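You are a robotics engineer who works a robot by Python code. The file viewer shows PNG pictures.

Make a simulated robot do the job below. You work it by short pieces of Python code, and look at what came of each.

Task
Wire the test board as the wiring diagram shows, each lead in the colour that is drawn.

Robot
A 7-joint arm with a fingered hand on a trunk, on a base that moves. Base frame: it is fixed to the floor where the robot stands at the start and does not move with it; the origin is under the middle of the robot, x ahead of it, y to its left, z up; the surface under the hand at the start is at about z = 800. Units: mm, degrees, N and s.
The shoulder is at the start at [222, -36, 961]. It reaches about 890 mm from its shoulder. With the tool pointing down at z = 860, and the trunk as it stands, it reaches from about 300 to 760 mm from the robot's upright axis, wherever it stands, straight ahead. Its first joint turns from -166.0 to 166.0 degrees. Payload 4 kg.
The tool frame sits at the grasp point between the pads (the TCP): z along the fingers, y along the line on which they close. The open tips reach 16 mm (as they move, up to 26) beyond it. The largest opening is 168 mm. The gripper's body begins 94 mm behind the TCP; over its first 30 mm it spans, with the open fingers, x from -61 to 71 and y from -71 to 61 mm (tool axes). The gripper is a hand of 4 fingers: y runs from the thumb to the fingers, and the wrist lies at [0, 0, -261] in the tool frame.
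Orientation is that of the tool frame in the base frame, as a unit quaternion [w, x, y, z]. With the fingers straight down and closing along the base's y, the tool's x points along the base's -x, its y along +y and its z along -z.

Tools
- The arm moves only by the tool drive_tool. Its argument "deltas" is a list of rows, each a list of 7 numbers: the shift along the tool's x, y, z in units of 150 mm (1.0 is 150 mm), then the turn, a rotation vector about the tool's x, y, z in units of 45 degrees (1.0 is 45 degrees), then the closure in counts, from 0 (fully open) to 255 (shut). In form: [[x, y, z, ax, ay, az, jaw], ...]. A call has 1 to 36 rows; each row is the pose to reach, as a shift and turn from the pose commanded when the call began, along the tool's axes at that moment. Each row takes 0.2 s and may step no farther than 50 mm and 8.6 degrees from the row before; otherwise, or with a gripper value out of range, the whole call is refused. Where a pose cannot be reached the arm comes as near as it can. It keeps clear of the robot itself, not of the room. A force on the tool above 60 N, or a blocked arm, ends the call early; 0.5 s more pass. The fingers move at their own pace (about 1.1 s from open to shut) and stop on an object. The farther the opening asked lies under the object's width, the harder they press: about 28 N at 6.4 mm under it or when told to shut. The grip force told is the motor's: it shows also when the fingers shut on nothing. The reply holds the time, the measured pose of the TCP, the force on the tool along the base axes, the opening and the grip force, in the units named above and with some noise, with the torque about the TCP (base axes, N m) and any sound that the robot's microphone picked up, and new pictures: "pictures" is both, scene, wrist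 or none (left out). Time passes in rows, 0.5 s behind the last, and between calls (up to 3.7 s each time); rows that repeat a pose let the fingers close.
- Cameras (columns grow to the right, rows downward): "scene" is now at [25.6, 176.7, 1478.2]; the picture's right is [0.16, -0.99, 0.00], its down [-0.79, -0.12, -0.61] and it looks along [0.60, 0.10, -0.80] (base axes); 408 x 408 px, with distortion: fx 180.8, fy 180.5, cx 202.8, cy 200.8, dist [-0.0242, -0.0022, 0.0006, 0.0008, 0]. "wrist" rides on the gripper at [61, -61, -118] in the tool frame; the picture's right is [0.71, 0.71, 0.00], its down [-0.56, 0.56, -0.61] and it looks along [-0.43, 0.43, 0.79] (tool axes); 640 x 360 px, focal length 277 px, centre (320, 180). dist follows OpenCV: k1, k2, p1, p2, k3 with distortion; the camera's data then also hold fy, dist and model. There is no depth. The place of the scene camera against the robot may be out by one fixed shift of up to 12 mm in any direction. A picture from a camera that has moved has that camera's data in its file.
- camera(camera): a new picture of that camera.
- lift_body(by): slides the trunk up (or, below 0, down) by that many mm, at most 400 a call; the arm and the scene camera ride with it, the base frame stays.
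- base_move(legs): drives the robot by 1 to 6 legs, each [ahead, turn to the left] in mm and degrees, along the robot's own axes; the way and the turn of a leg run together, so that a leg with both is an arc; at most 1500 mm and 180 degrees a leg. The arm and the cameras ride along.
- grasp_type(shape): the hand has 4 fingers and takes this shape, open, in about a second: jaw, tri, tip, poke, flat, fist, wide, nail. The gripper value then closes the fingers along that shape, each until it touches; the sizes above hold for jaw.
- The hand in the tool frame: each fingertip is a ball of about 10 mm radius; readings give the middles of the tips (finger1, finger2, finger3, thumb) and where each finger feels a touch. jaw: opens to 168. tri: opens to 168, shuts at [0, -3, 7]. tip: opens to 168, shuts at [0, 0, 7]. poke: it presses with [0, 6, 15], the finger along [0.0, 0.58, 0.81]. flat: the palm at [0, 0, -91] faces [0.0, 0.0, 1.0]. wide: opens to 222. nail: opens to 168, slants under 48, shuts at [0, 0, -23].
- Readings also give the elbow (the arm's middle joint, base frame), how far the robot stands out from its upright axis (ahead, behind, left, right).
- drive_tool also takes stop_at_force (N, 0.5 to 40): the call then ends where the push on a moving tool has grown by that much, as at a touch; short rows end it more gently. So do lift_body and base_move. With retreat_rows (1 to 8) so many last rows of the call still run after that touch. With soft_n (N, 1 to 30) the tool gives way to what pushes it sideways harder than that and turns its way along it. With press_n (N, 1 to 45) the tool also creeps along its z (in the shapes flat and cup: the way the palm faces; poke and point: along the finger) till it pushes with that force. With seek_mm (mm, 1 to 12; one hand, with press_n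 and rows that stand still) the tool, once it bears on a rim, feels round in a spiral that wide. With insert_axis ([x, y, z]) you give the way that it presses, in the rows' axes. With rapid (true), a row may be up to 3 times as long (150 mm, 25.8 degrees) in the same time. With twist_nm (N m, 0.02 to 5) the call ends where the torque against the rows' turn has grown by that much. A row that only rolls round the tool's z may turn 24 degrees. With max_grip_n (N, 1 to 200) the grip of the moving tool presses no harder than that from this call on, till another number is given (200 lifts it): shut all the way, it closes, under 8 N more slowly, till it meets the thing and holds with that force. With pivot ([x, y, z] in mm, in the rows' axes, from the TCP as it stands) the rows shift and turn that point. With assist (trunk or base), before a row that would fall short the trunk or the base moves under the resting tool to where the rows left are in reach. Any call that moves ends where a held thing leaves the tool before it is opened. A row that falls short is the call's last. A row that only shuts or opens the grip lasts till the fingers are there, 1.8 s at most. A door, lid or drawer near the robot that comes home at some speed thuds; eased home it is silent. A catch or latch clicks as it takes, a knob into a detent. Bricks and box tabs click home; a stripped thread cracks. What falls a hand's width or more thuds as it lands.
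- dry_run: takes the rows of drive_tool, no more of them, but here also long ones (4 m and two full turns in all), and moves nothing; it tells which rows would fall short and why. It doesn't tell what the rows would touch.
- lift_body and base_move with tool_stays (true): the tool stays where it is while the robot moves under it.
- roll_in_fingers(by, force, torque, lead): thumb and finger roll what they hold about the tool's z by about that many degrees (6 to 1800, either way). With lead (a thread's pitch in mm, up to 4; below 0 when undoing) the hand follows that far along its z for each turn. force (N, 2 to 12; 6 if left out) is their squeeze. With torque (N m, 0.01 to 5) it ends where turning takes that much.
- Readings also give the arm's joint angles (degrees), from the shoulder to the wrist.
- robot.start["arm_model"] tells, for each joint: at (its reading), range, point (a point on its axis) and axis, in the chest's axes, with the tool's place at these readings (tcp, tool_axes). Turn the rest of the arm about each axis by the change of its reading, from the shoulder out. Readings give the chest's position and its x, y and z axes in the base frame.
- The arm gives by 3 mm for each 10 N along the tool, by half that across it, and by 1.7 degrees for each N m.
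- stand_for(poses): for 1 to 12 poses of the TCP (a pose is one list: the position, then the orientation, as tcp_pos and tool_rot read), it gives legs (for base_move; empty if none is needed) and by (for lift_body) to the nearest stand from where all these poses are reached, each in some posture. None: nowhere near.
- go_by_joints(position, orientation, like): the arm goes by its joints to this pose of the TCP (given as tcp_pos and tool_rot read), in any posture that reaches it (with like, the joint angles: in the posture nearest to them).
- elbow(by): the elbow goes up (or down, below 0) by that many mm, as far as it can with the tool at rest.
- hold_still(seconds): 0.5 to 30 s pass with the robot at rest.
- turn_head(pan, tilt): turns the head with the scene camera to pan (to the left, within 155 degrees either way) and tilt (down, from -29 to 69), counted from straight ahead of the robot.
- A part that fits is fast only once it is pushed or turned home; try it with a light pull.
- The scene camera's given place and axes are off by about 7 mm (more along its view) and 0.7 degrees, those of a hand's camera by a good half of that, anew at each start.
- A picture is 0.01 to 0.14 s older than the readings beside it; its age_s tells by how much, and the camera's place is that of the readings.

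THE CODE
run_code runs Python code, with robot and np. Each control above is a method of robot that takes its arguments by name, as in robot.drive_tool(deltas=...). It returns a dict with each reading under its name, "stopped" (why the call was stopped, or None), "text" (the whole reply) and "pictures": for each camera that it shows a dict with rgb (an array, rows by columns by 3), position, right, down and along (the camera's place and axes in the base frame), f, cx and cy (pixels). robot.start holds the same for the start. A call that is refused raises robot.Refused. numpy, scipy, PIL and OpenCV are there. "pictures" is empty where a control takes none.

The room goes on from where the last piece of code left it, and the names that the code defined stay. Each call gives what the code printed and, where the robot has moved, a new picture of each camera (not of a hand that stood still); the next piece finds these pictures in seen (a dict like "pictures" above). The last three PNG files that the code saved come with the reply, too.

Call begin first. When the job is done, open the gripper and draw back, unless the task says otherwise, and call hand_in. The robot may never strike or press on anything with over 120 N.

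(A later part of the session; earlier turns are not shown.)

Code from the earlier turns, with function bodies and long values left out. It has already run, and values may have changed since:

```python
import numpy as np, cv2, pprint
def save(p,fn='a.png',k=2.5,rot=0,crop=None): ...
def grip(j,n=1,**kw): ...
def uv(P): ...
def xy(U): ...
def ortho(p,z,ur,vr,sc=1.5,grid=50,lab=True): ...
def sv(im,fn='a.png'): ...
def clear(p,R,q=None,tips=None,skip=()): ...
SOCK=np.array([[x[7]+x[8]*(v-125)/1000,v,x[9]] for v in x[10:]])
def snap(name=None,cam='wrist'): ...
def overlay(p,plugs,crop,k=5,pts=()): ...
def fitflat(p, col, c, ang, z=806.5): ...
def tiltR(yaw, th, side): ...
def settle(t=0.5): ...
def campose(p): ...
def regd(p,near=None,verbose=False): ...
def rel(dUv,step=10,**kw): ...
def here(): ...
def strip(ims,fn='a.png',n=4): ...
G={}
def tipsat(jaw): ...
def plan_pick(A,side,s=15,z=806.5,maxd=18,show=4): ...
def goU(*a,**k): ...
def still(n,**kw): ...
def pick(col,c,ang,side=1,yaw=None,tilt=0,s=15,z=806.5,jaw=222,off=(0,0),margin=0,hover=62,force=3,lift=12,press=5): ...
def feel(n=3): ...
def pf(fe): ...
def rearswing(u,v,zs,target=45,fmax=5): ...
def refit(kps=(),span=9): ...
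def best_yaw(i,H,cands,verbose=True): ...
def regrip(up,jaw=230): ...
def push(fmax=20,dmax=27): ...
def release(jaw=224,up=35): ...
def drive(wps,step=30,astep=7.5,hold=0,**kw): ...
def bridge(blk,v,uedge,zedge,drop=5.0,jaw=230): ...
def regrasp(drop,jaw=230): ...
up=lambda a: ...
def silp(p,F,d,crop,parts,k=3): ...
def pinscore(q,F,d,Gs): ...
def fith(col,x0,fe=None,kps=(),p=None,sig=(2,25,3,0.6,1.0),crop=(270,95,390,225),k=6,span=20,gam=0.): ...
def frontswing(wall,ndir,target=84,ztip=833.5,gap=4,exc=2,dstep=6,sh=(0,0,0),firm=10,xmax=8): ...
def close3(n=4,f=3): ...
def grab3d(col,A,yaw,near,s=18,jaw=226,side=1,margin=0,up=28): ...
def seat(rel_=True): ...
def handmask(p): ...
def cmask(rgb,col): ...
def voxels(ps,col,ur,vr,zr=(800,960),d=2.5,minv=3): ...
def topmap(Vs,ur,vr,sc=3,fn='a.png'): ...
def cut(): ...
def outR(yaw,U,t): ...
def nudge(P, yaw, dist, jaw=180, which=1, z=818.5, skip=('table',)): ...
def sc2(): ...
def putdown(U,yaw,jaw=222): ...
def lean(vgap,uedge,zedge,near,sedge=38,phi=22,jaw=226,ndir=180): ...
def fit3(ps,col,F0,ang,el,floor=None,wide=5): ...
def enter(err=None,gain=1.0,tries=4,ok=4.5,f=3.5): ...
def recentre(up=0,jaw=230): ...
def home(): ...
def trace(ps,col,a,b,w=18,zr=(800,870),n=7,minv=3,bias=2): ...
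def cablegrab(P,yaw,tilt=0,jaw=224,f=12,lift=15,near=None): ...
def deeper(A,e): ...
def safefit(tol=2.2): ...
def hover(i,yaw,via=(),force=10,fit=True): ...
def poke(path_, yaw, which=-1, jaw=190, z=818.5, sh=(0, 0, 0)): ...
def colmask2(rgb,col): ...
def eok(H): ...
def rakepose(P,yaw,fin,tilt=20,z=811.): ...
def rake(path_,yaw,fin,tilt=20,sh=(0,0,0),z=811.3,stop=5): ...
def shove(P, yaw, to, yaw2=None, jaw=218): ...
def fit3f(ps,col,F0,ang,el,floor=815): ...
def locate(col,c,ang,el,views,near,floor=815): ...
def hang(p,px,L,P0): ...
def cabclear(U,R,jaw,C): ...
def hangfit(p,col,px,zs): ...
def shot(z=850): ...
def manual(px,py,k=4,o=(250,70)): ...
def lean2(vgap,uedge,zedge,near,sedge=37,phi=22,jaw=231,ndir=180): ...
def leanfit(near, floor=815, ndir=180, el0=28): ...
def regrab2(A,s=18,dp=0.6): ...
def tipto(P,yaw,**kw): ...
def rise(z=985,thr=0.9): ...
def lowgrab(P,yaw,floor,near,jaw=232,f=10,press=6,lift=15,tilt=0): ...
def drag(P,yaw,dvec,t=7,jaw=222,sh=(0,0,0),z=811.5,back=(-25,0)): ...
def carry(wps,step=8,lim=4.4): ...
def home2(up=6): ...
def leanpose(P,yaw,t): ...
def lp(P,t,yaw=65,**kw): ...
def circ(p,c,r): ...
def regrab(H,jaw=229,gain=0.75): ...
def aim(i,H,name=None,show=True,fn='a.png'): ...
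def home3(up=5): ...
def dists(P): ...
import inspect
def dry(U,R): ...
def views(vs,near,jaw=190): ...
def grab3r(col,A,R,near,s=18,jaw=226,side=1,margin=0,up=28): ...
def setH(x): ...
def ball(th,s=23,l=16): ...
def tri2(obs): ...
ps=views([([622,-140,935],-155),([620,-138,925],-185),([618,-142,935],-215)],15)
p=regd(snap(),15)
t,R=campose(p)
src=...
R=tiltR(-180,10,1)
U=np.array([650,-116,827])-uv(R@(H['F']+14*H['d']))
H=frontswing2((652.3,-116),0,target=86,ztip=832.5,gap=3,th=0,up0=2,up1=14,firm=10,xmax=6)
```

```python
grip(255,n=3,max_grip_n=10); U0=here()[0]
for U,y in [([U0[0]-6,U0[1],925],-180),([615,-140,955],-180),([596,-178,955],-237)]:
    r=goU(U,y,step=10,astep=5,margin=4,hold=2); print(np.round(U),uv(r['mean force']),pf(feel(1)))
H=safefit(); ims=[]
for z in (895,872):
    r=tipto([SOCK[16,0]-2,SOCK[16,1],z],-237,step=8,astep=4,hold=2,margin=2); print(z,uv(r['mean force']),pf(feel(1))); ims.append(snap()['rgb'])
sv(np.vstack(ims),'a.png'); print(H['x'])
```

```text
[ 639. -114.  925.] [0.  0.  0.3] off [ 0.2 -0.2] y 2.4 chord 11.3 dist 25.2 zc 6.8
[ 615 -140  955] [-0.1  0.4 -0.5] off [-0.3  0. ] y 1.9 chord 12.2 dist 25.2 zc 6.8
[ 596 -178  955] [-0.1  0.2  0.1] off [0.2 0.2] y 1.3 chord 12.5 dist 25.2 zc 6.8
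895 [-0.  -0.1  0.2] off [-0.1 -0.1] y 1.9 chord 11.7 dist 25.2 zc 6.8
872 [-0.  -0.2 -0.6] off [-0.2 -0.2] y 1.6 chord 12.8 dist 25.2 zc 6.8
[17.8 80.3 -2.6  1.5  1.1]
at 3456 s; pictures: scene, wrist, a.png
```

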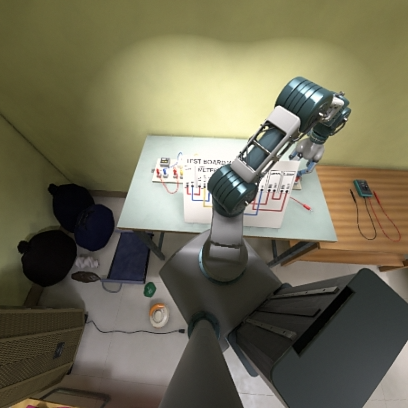

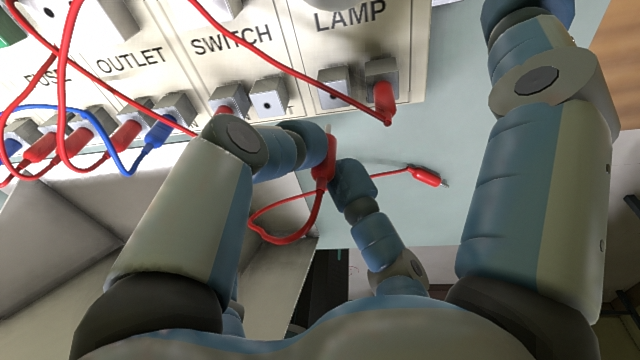

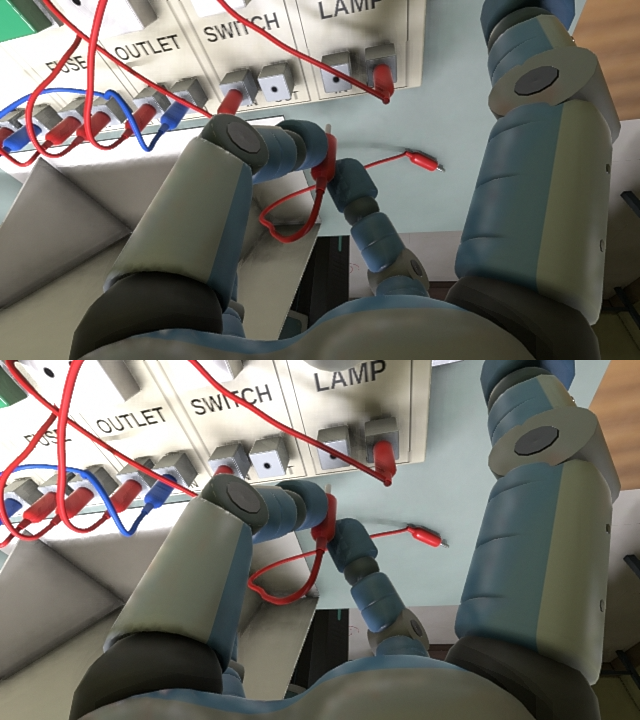

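```python
err=hover(16,-237,force=10,fit=True); print(uv(settle(1)['mean force'])); save(snap(),'b.png',k=2)
```

```text
holes [(15, [0.2, 1.7])]
  tip - hole [ 0.5  2.8 12.2] plug dir [  0.6   0.  -57.3]
  holes []
  using last offset [0.2 1.7 0. ]
  tip - hole [-0.3 -1.8  4.1] plug dir [  0.6   0.  -57.3]
  x [17.9 80.  -3.6  1.5  1.2]
[ 0.2 -0.1 -0.1]
at 3461 s; pictures: scene, wrist, a.png, b.png
```

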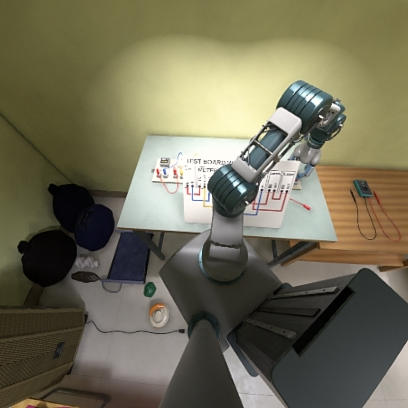

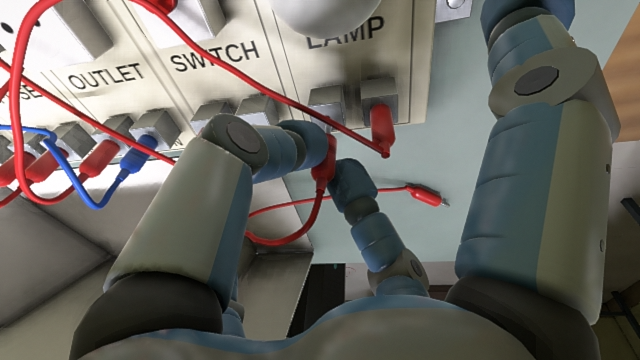

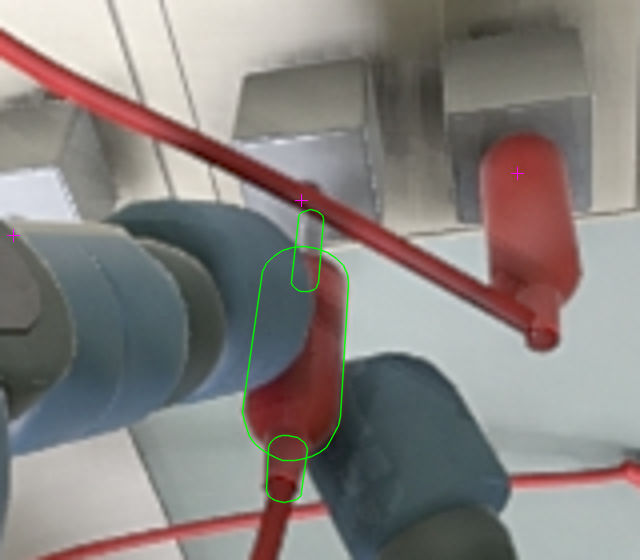

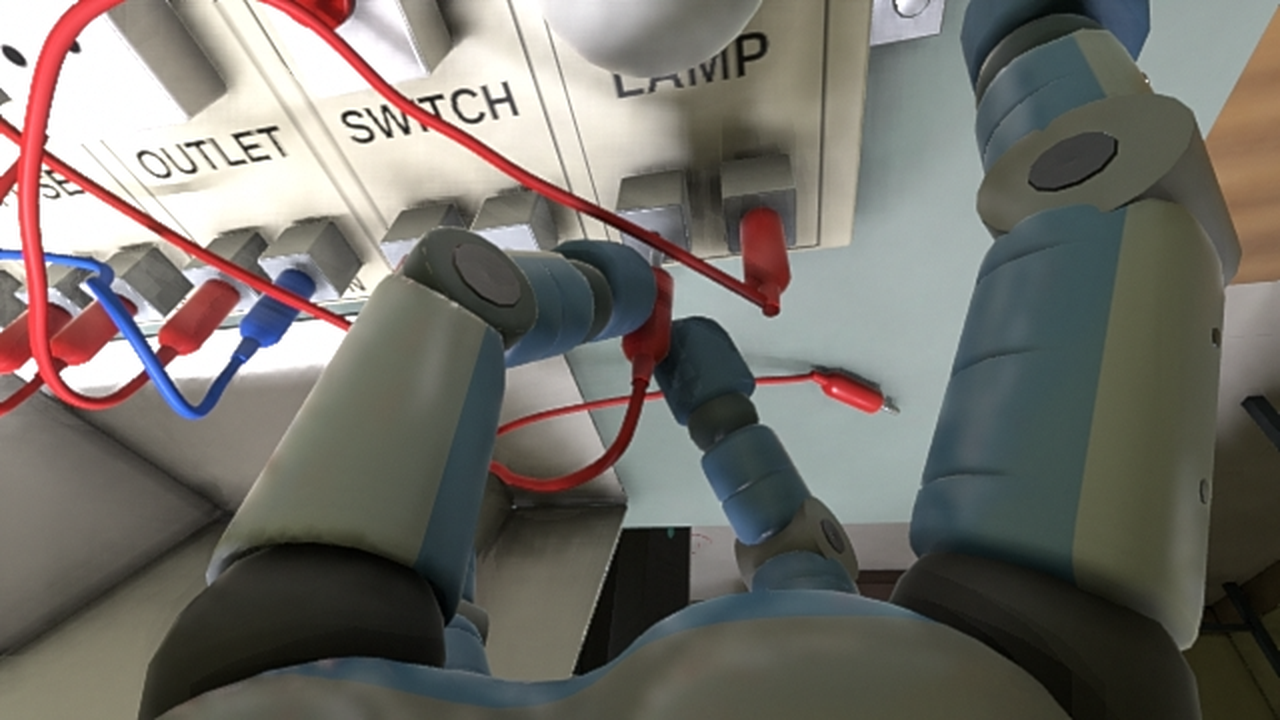

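```python
manual(307,194); d=enter(err=None,tries=1,ok=2.5)
```

```text
off [-1.   2.5  0. ] err [-1.3 -0.7  4.1]
STOPPED stopped in row 17: the force on the tool changed by as much as was ask
  depth 6.6 F [-0.7  0.2  1.1] off [-0.3  0.2] y 1.9 chord 12.4 dist 25.2 zc 6.8
  holes []
  using last offset [-1.   2.5  0. ]
  tip - hole [ 0.3  0.2 -6. ] plug dir [  0.6   0.1 -57.3]
at 3467 s; pictures: scene, wrist, a.png
```

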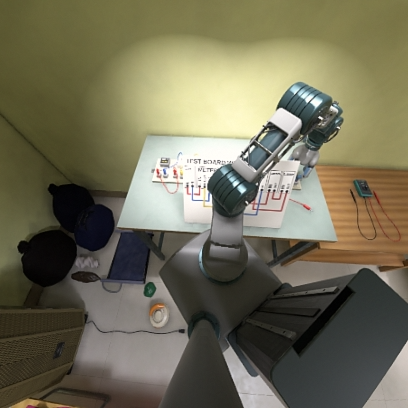

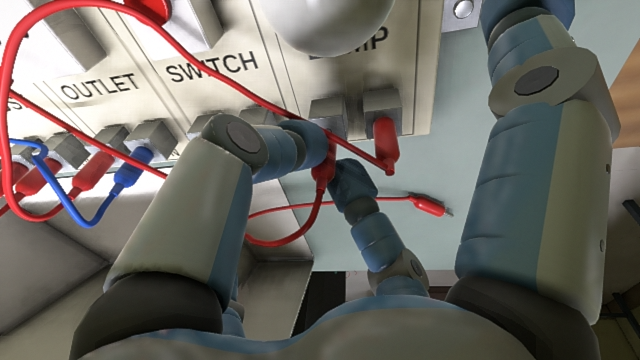

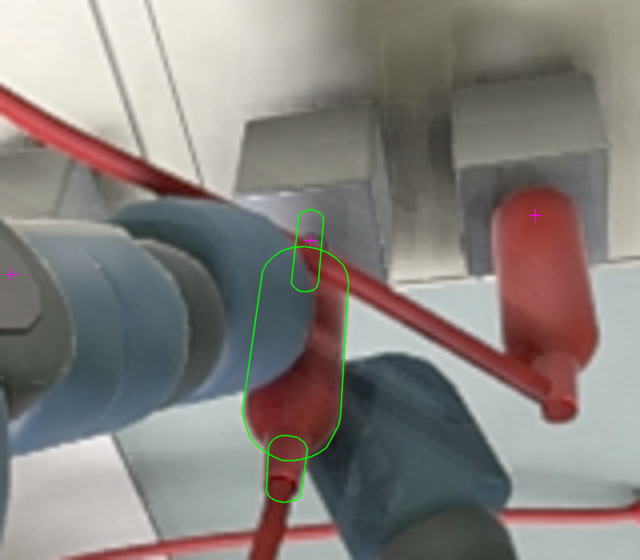

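```python
grip(255,n=6,max_grip_n=12); log=push(fmax=6,dmax=9.5)
if log[-1][1]>7 and log[-1][2]<7:
    ok=home(); print('home',ok)
    if ok: print('rise',rise(985))
save(snap(),'a.png',k=2)
```

```text
push (cmd depth, depth, Fz, Fside) [(8.9, 8.3, 2.8, 0.7), (10.9, 10.4, 2.8, 0.6)]
  touch [None, [-0.3, 7.3, 7.1], None, [0.2, -4.4, 6.3]]
  push (cmd depth, depth, Fz, Fside) [(12.9, 11.6, 4.6, 0.4), (14.9, 12.2, 6.4, 0.5), (16.9, 13.7, 9.1, 1.0), (18.9, 15.0, 8.6, 0.6), (20.9, 17.6, 8.5, 1.1), (22.9, 17.9, 12.7, 1.3), (24.9, 18.4, 16.1, 2.2), (26.9, 18.7, 19.7, 1.0)]
  touch [None, [0.4, 8.1, 6.3], None, [0.6, -4.1, 5.1]]
t 3482.5 U [ 596.2 -182.4  896. ] yaw 123.0 zaxis [ -7.9   6.7 -56.4] F [-0.7  0.   0. ] gap 35.5 gf 0.1 J [43.3, 45.2, 39.2, 85.4, 4.3, 65.4, 93.6] trunk 1.0 [(15.5, 'plugs', 'f3'), (26.1, 'lamp', 'f3')]
home True
rise True
at 3490 s; pictures: scene, wrist, b.png, a.png
```

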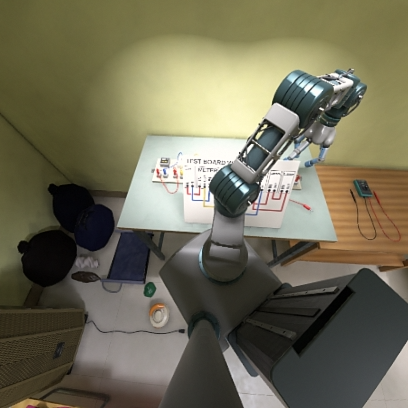

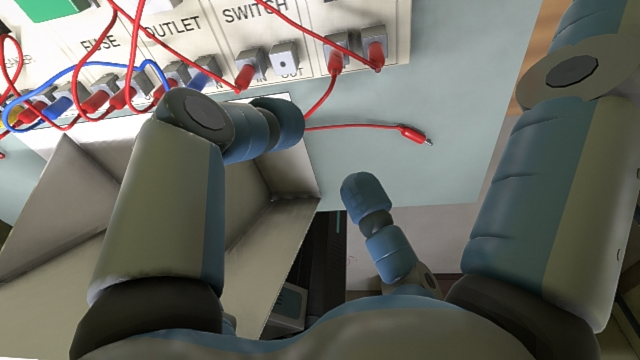

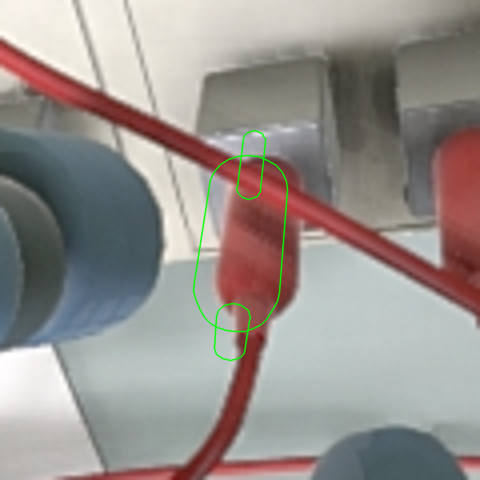

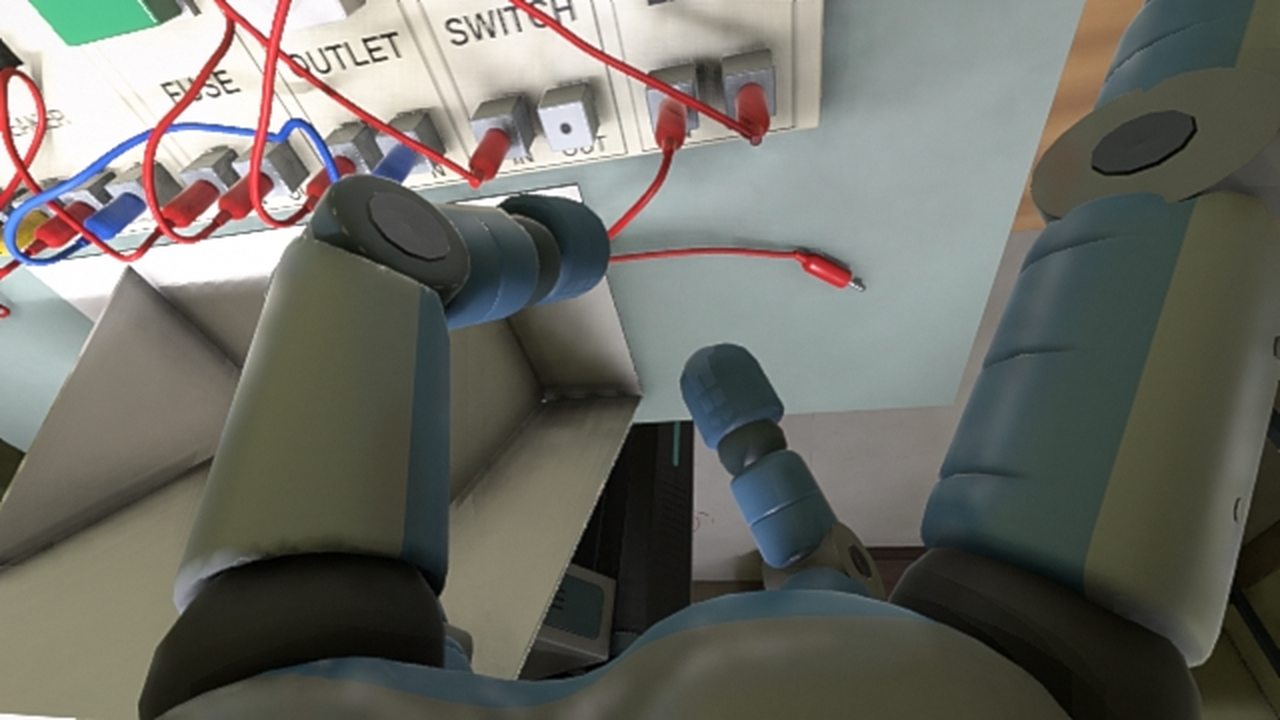

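```python
goU([560,-230,1005],-200,step=15,astep=7,margin=4); grip(165); ps=[]
for U,y in [([520,-225,985],-190),([500,-235,965],-130),([480,-255,900],-130)]:
    r=goU(U,y,step=15,astep=7,hold=2,margin=4); ps.append(snap()); print(uv(r['mean force']))
sv(np.vstack([p['rgb'] for p in ps]),'a.png')
sv(np.hstack([ortho(p,806.5,(400,620),(-320,-60),sc=2) for p in ps]),'b.png')
```

```text
Traceback (most recent call last):
  File "code385", line 1, in <module>
    goU([560,-230,1005],-200,step=15,astep=7,margin=4); grip(165); ps=[]
    ~~~^^^^^^^^^^^^^^^^^^^^^^^^^^^^^^^^^^^^^^^^^^^^^^^
  File "code65", line 4, in goU
    r=_goU0(*a,**k)
  File "code15", line 63, in goU
    if d<margin or e>3: raise RuntimeError(f'unsafe {w[:3]} ik {e}')
                        ^^^^^^^^^^^^^^^^^^^^^^^^^^^^^^^^^^^^^^^^^^^^
RuntimeError: unsafe [(-4.5, 'card', 'f2'), (72.3, 'gusR', 'f2'), (90.6, 'plugs', 'f3')] ik 0.06815652363935117
at 3490 s; pictures: none, as the robot has not moved
```

```python
print(here()[0]); goU([590,-255,1000],-237,step=15,astep=7,margin=4); goU([570,-260,1000],-190,step=15,astep=7,margin=4); grip(165); ps=[]
for U,y in [([520,-235,985],-185),([505,-245,965],-130),([480,-258,900],-130)]:
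    r=goU(U,y,step=15,astep=7,hold=2,margin=4); ps.append(snap()); print(uv(r['mean force']))
sv(np.vstack([p['rgb'] for p in ps]),'a.png')
sv(np.hstack([ortho(p,806.5,(400,620),(-320,-60),sc=2) for p in ps]),'b.png')
```

```text
[ 596.9 -182.8  985. ]
[-0.3  0.4 -0.3]
[0.  0.3 0.1]
[ 0.   0.1 -0.5]
at 3499 s; pictures: scene, wrist, a.png, b.png
```

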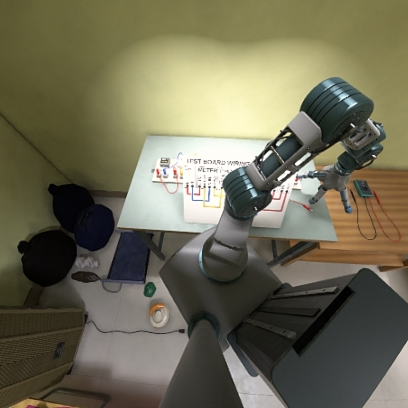

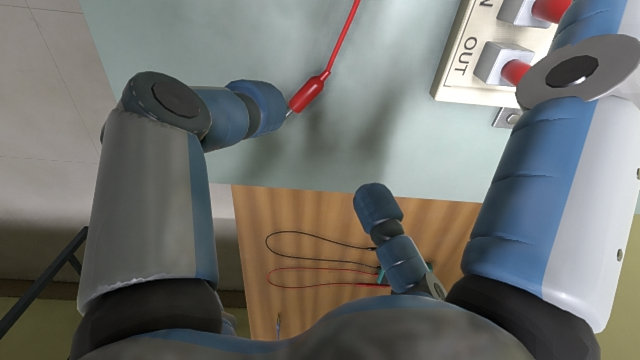

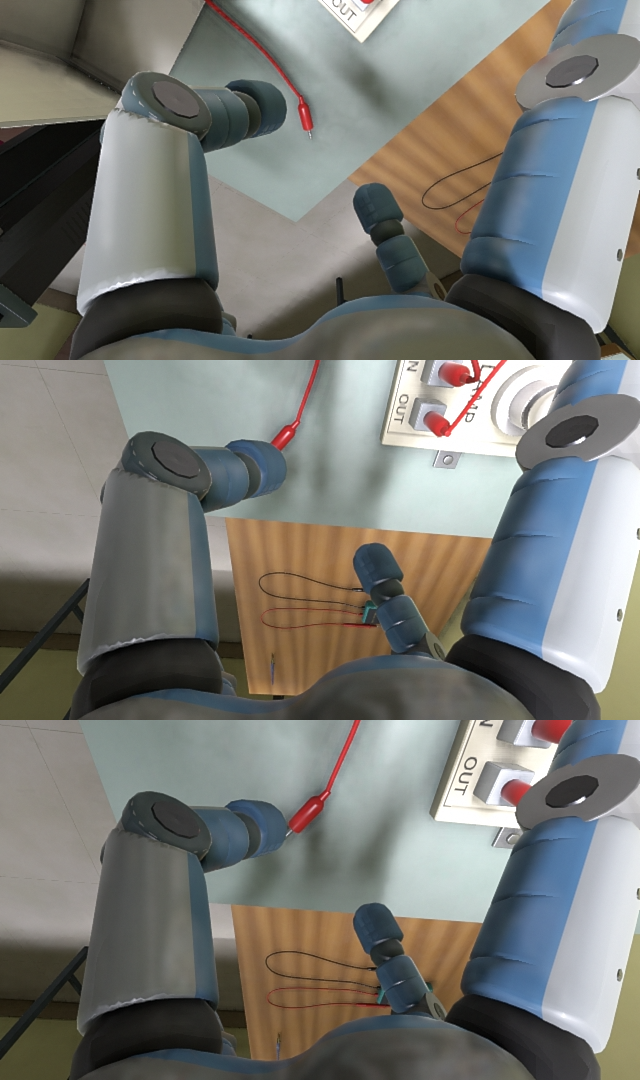

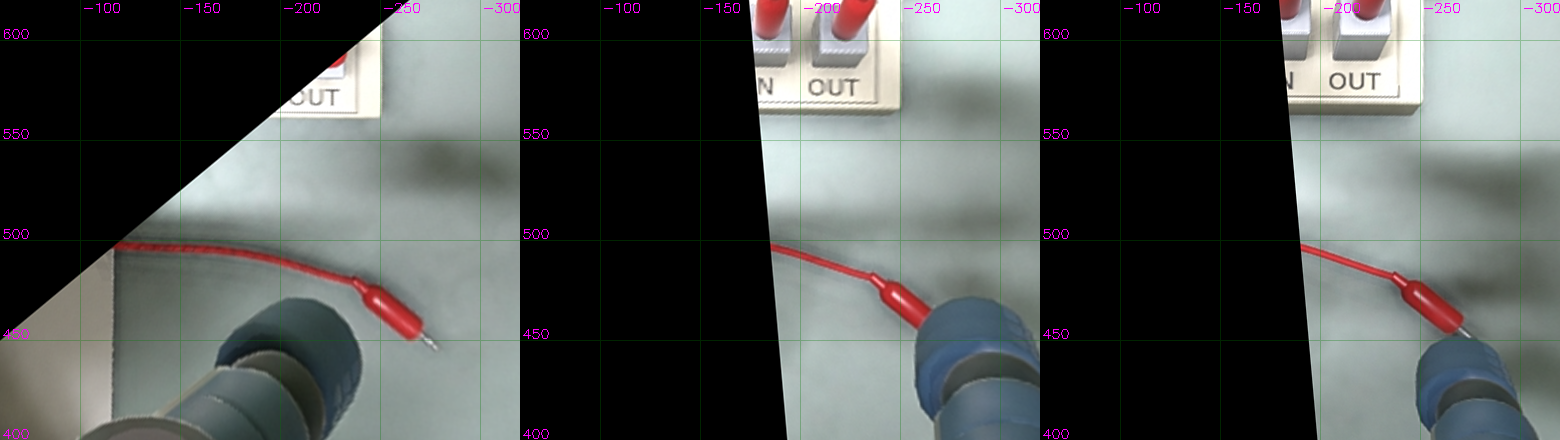

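```python
H=pick('r',(466,-256),-131,side=-1,s=16.5,jaw=223,yaw=-128,press=7.6)
```

```text
plug F [ 456.1 -266.9  806.5] ang -128.7 fill 0.93 cmd-cam [ 1.1 -1.3  1. ]
  clear [(19.7, 'card', 'cam'), (20.1, 'board', 'f0'), (31.2, 'socks', 'f0')]
STOPPED stopped in row 8: the force on the tool changed by as much as was aske
  down at [ 468.3 -255.5  817. ] [None, None, None, [1.1, -20.8, 18.6]]
  press [-0.6  0.5  4.7] [None, None, None, [0.8, -20.6, 18.1]]
  press [0.  1.3 6.2] [None, [0.8, 19.5, 17.6], None, [0.4, -19.8, 17.2]]
  gap 6.9 gf 3.6 tips [-0.3, 14.0, 6.9] [-0.3, -11.5, 6.0] idle [116.2, 0.6, -5.2] touch [None, [-0.3, 7.4, 10.9], None, [0.9, -9.6, 14.8]] meanF [-1.51, 1.04, 7.97]
  gap 6.2 gf 3.3 tips [-0.3, 14.0, 6.9] [-0.3, -11.5, 6.0] idle [116.2, 0.6, -5.2] touch [None, [0.4, 7.1, 10.4], None, [0.4, -5.1, 10.2]] meanF [-0.05, 0.07, -0.45]
  held [ 16.  179.5  -1.5   1.4  -3.4] off [0.1 3. ] chord 12.125
at 3512 s; pictures: scene, wrist, a.png
```

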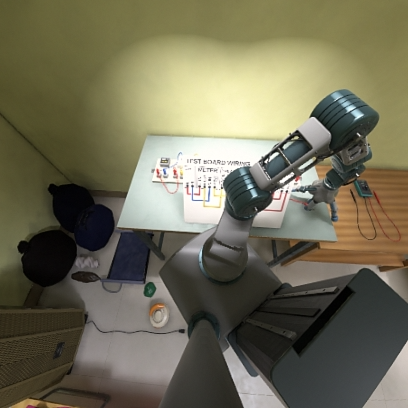

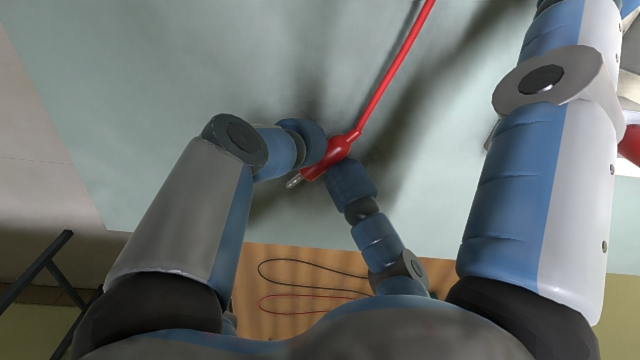

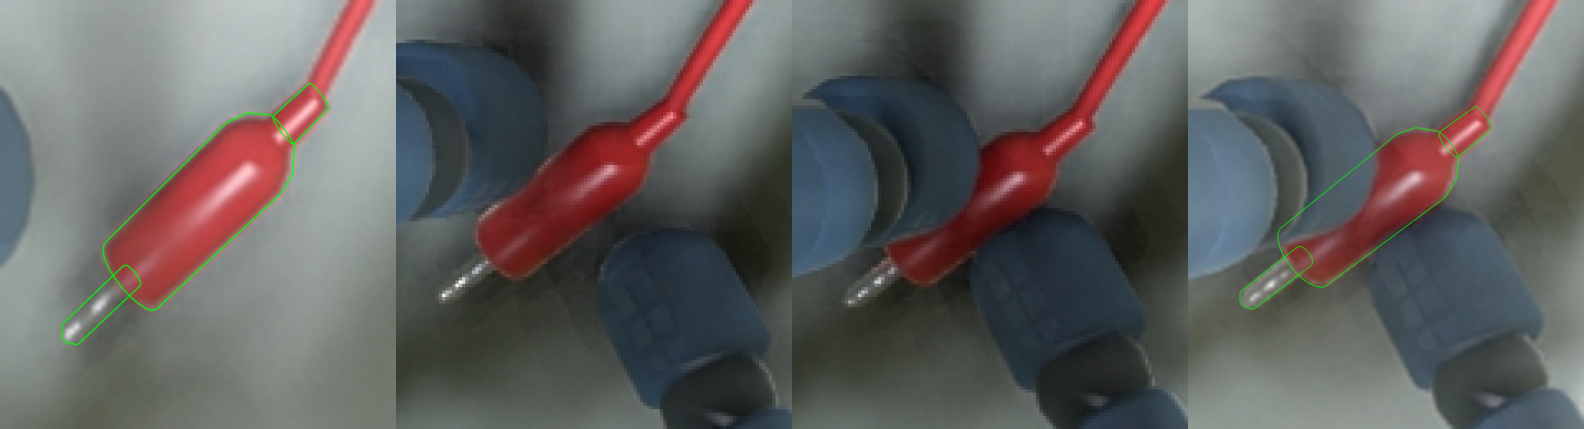

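```python
carry([([480,-260,880],-122),([505,-258,935],-105),([535,-240,948],-70),([565,-205,950],-38)],step=8)
```

```text
[480, -260, 880] -122 [ 0.3  0.4 -0.8] off [0.  3.1] y 1.1 chord 11.7 dist 25.5 zc 6.5
[505, -258, 935] -105 [-0.4 -0.  -0.5] off [-0.1  3.1] y 0.8 chord 12.2 dist 25.5 zc 6.5
[535, -240, 948] -70 [ 0.2 -0.2 -0.6] off [0.1 3.5] y 0.1 chord 12.7 dist 25.5 zc 6.5
[565, -205, 950] -38 [ 1.2 -0.5 -1.1] off [0.2 3.3] y 1.1 chord 11.8 dist 25.5 zc 6.5
at 3521 s; pictures: scene, wrist, a.png
```

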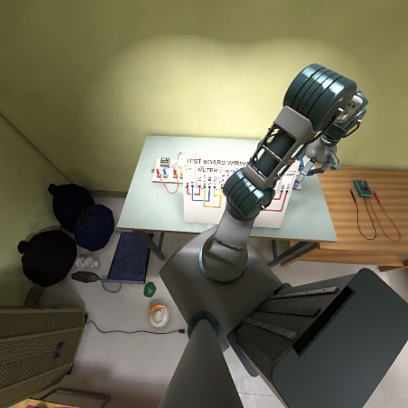

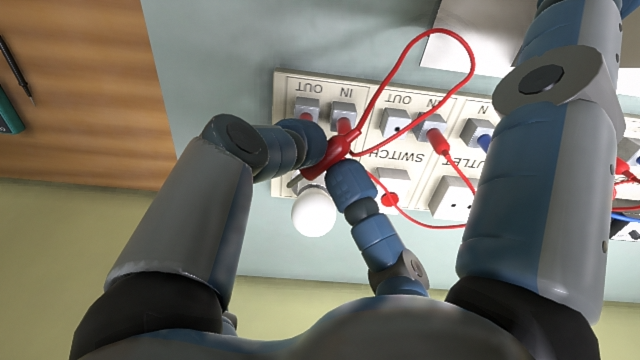

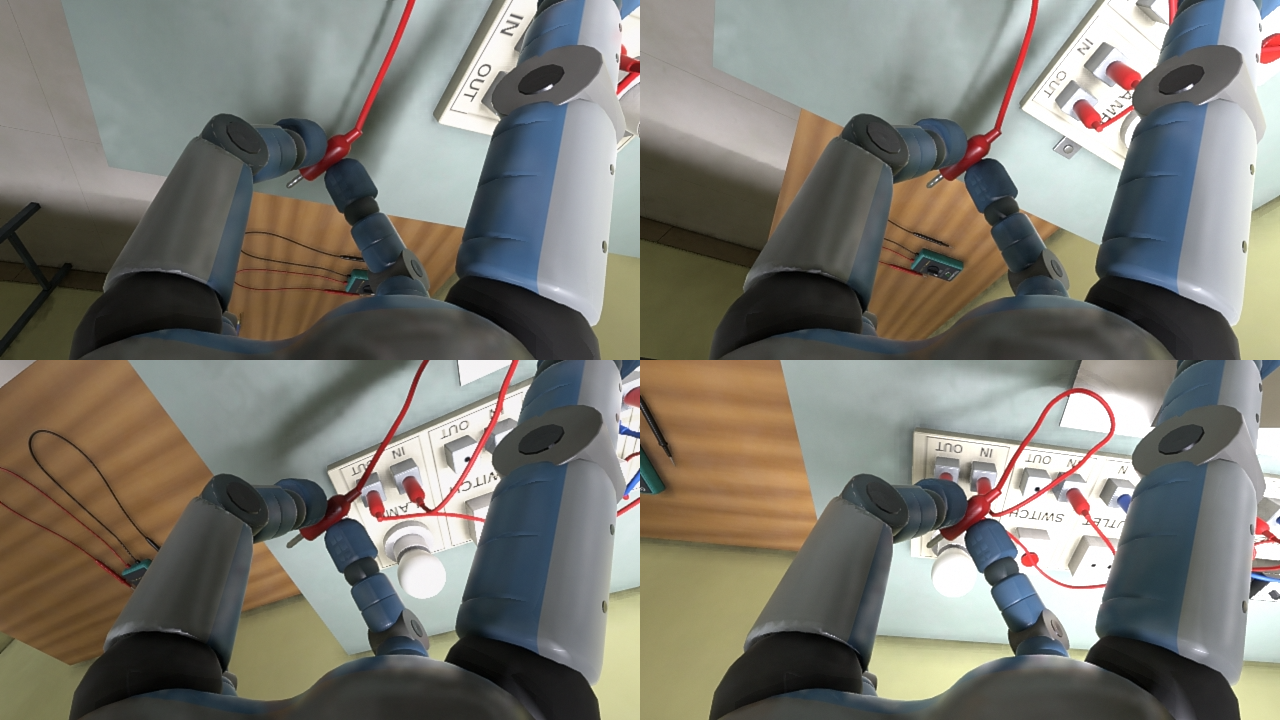

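```python
carry([([595,-165,950],-18),([614,-133,945],-10),([614,-131,905],-10)],step=7)
```

```text
[595, -165, 950] -18 [ 0.   0.  -0.5] off [0.  2.2] y 1.6 chord 12.3 dist 25.5 zc 6.5
[614, -133, 945] -10 [-0.6 -0.5 -0.3] off [0.3 2.8] y 1.2 chord 12.2 dist 25.5 zc 6.5
[614, -131, 905] -10 [ 0.8  0.6 -0.4] off [-0.4  3. ] y 0.9 chord 11.3 dist 25.5 zc 6.5
at 3526 s; pictures: scene, wrist, a.png
```

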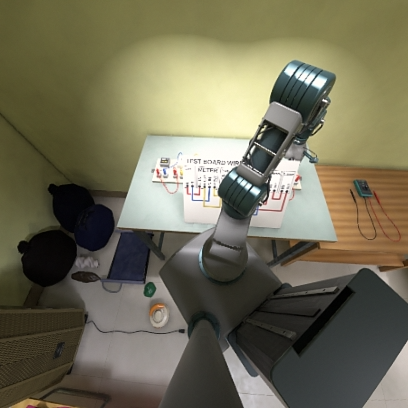

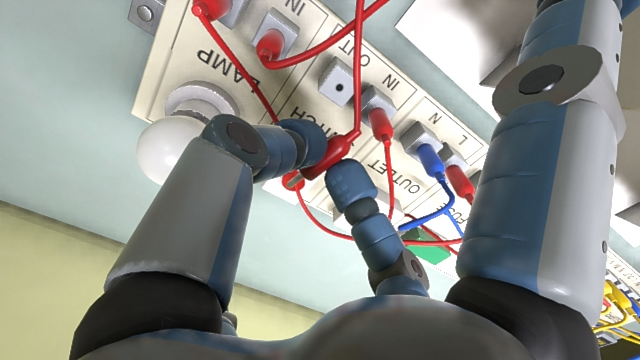

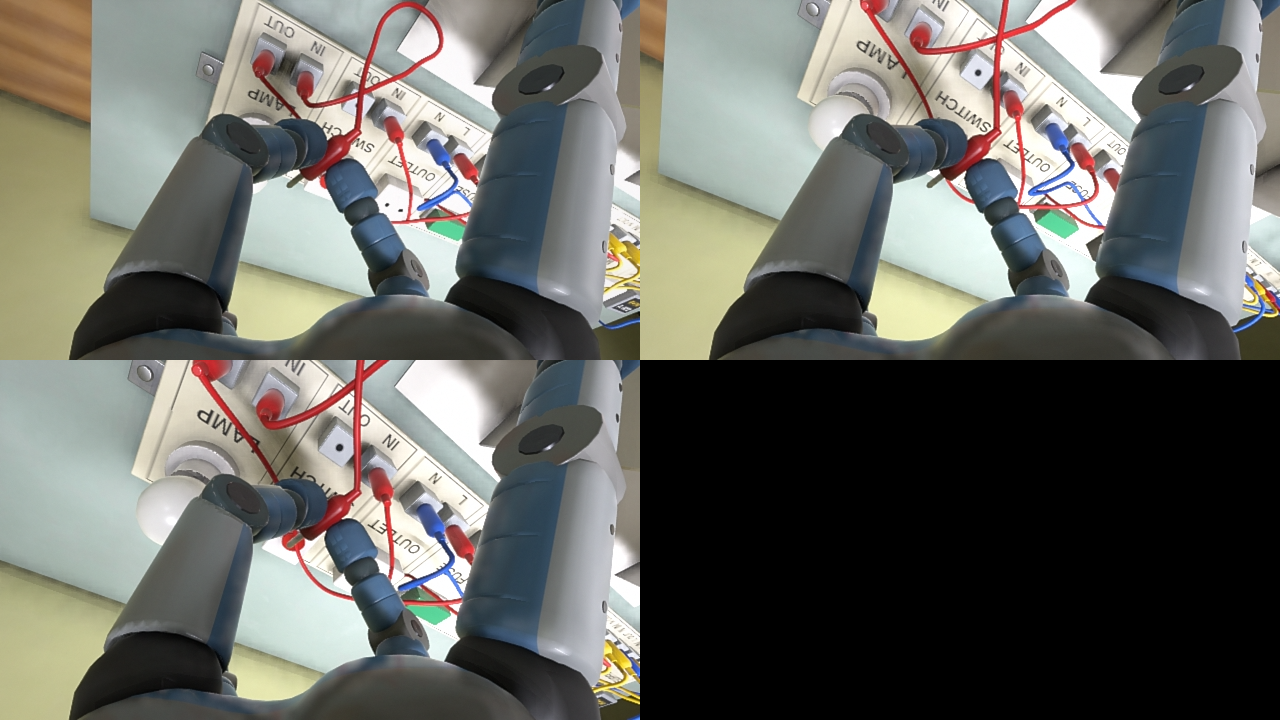

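```python
carry([([613,-131,883],-10),([613,-131,864],-10)],step=5)
H=refit(span=14); sv(H['im'],'b.png')
```

```text
[613, -131, 883] -10 [ 0.8 -0.7 -1.2] off [-0.2  3.2] y 1.1 chord 12.7 dist 25.5 zc 6.5
[613, -131, 864] -10 [ 0.2  0.8 -0.5] off [-0.   3.5] y 0.8 chord 12.1 dist 25.5 zc 6.5
  refit [ 15.6 183.8  -2.7   1.   -3.5] tip [-31.7  -0.5   8.3] off [-0.2  3. ] y 0.7 chord 12.1 dist 25.5 zc 6.5
at 3529 s; pictures: scene, wrist, a.png, b.png
```

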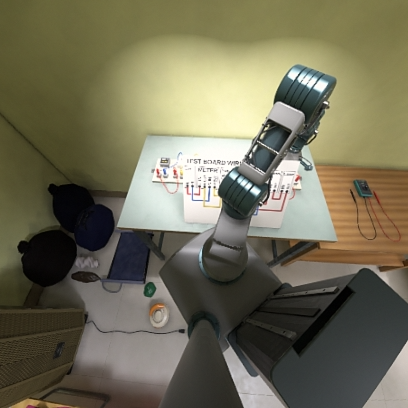

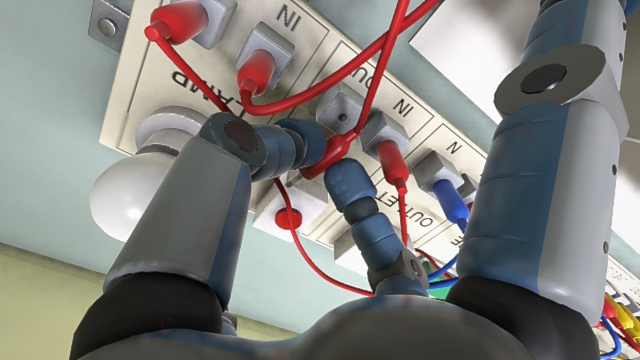

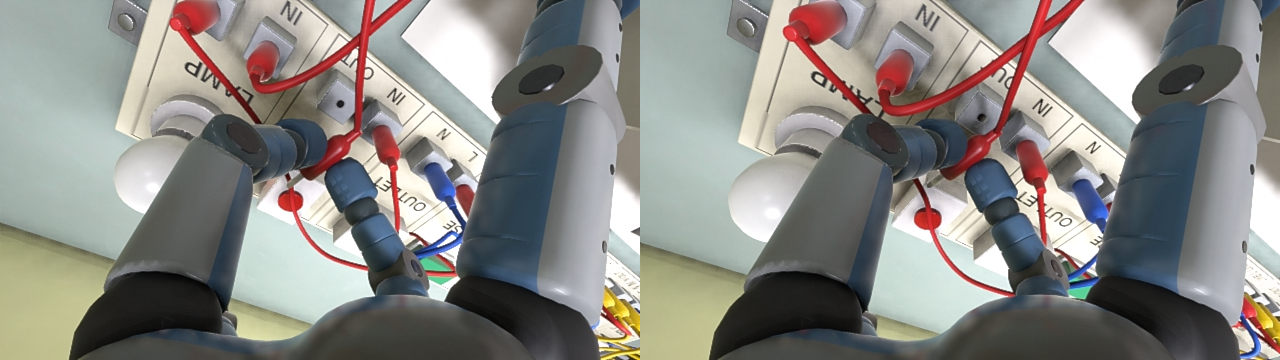

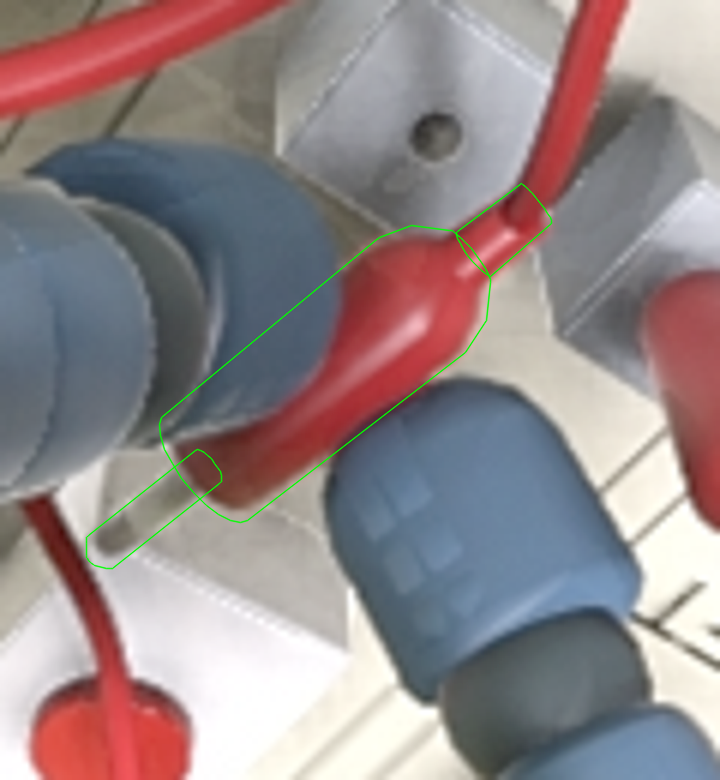

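```python
lean3(-131,SOCK[15,0]+11.2,840.7,15,sedge=35,ndir=-10,z0=21); A=leanfit(15,ndir=-10,el0=30); strip(G['ims']+[A['im']])
```

```text
lean shift [ 0.4 -1.4 -0. ] z 845.6 [-0.2, 0.6, 0.9, 0.7, 2.6] off [2.5 2.8] y -0.9 chord 7.0 dist 17.7 zc 4.8
  gap 16.1 gf 0.0 tips [-0.2, 16.8, 7.6] [0.4, -17.6, 7.2] idle [123.0, 0.3, -12.9] touch None meanF [-0.04, 0.08, 0.14]
  F [ 637.5 -134.4  825.7] ang -16.1 el 28.5 tip [ 651.  -138.4  818.1] relief [ 603.7 -124.7  844.8] cmd-true [-0.8 -2.1 -0.5]
at 3536 s; pictures: scene, wrist, a.png
```

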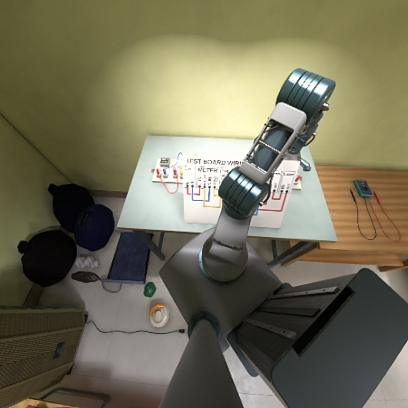

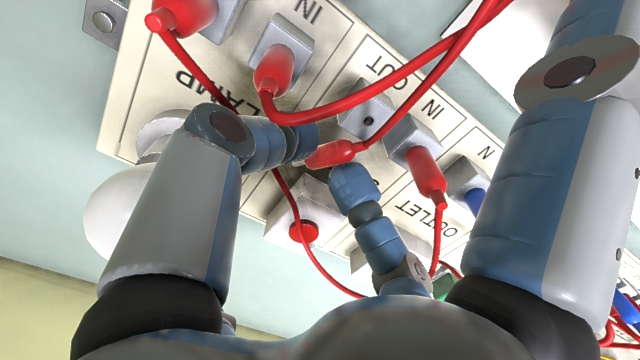

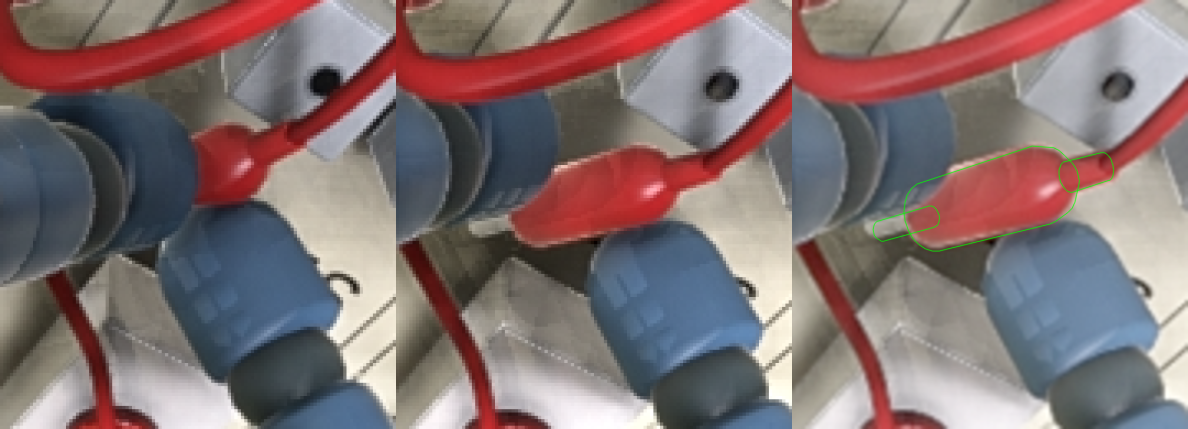

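```python
rel([0,0,35],step=5); grip(215); print(rise(935)); pa=regd(snap(),15); print(rise(990))
goU([670,-135,1000],-10,step=15,margin=4); goU([670,-135,1000],-90,step=15,astep=8,margin=4); goU([670,-135,1000],-160,step=15,astep=8,margin=4); goU([628,-138,1000],-160,step=15,margin=4)
ps=views([([626,-136,940],-160),([622,-134,932],-190),([620,-138,940],-220)],15)
sv(np.vstack([np.hstack([pa['rgb'],ps[0]['rgb']]),np.hstack([p['rgb'] for p in ps[1:]])]),'a.png')
A=fit3([pa]+ps,'r',A['F'],-18,28,floor=815)
```

```text
True
True
[626, -136, 940] -160 [-0.3 -0.1 -0.3] False
[622, -134, 932] -190 [ 0.2 -0.3  0.2] False
[620, -138, 940] -220 [ 0.  -0.2  0.2] True
  F [ 637.1 -133.8  827.4] ang -35.4 el -1.2 tip [ 650.2 -143.   827.7] relief [ 604.5 -110.6  826.5]
at 3562 s; pictures: scene, wrist, a.png, b.png
```

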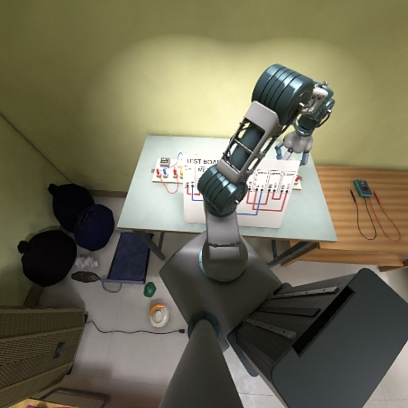

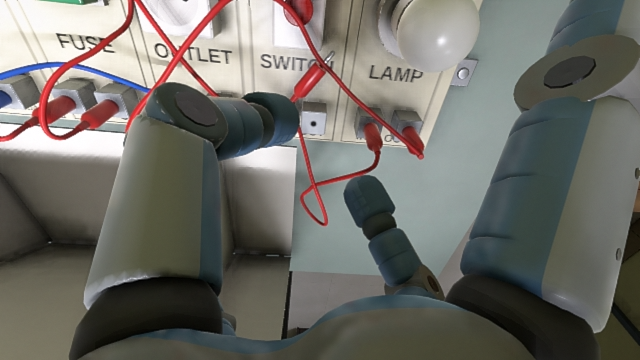

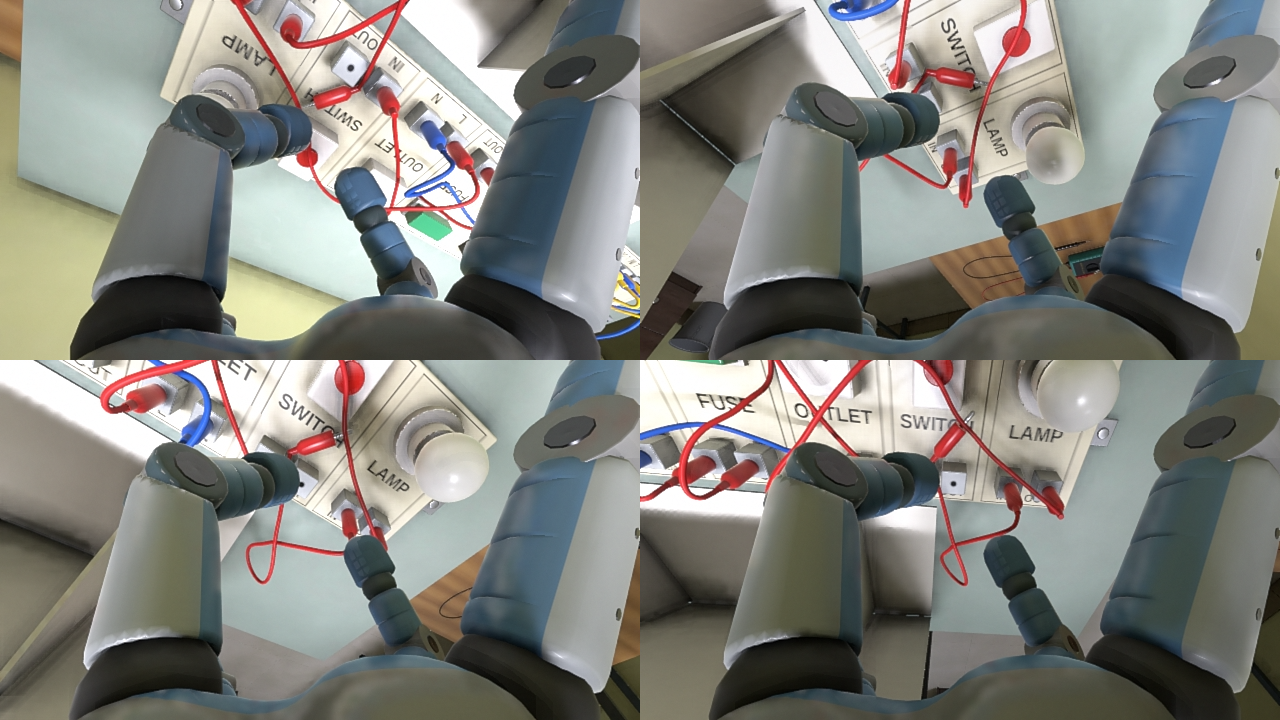

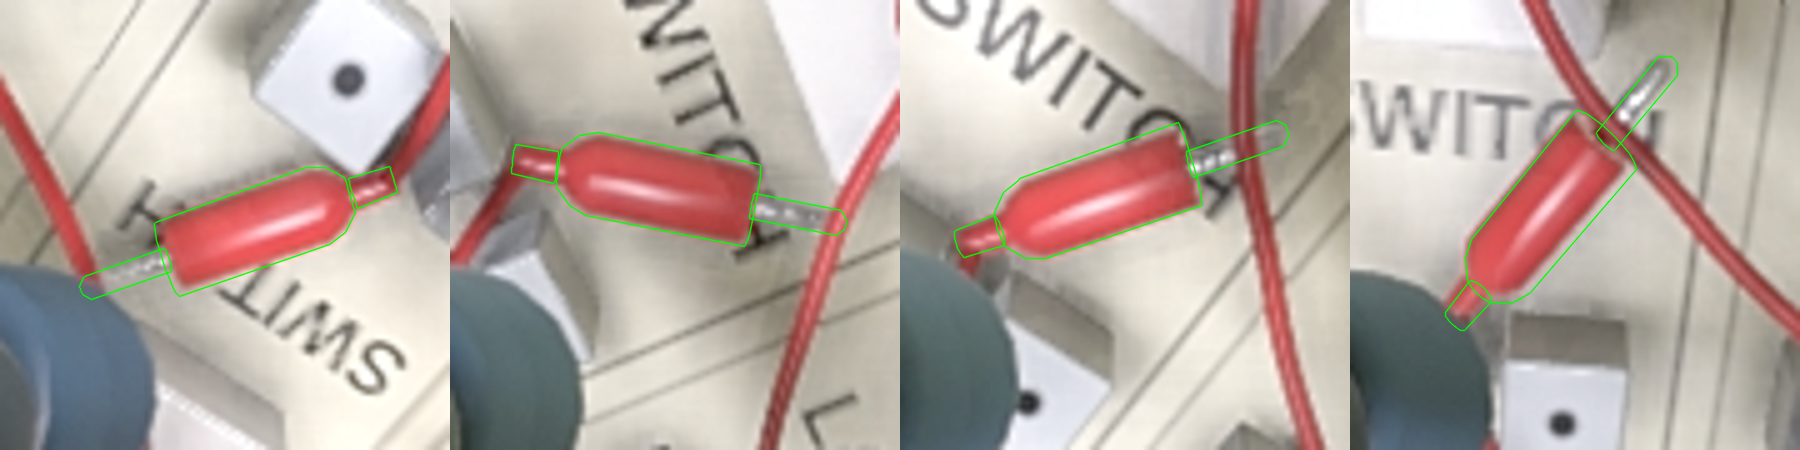

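```python
for p in [pa]+ps:
    B=fitflat(p,'r',(625,-125),-35,821.5); print(B['F'],round(B['ang'],1),round(B['fill'],2),'off' in p)
B=fitflat(ps[2],'r',(625,-125),-35,821.5); B2=fitflat(pa,'r',(625,-125),-35,821.5)
Bm=dict(F=(B['F']+B2['F'])/2,d=B['d'],ang=(B['ang']+B2['ang'])/2)
for s_ in (13,15): print(s_); pl=plan_pick(Bm,1,s=s_,z=821.5,maxd=21)
```

```text
[ 637.9 -132.1  821.5] -36.0 0.91 True
[ 636.2 -135.7  821.5] -36.1 0.93 False
[ 635.1 -135.   821.5] -35.6 0.9 False
[ 637.9 -135.   821.5] -36.5 0.91 True
13
   (np.float64(-3.3), {'yaw': -195.27328998896596, 'tilt': 5, 'jaw': 220, 'off': [-0.0, -0.0]}, 21.0, (2.7, 'switch', 'f3'))
   (np.float64(-3.5), {'yaw': -198.27328998896596, 'tilt': 5, 'jaw': 220, 'off': [-0.0, -0.0]}, 18.0, (1.1, 'switch', 'f3'))
   (np.float64(-3.6), {'yaw': -195.27328998896596, 'tilt': 5, 'jaw': 220, 'off': [-0.9, -3.4]}, 21.0, (3.3, 'switch', 'f3'))
   (np.float64(-3.9), {'yaw': -195.27328998896596, 'tilt': 5, 'jaw': 220, 'off': [0.9, 3.4]}, 21.0, (3.0, 'switch', 'f3'))
15
   (np.float64(-3.0), {'yaw': -195.27328998896596, 'tilt': 5, 'jaw': 220, 'off': [-0.0, -0.0]}, 21.0, (3.0, 'plugs', 'f1'))
   (np.float64(-3.0), {'yaw': -195.27328998896596, 'tilt': 5, 'jaw': 220, 'off': [0.9, 3.4]}, 21.0, (3.9, 'plugs', 'f1'))
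   (np.float64(-3.1), {'yaw': -195.27328998896596, 'tilt': 5, 'jaw': 226, 'off': [0.8, 2.9]}, 21.0, (4.3, 'plugs', 'f1'))
   (np.float64(-3.3), {'yaw': -195.27328998896596, 'tilt': 5, 'jaw': 226, 'off': [-0.0, -0.0]}, 21.0, (3.3, 'plugs', 'f1'))
at 3562 s; pictures: none, as the robot has not moved
```

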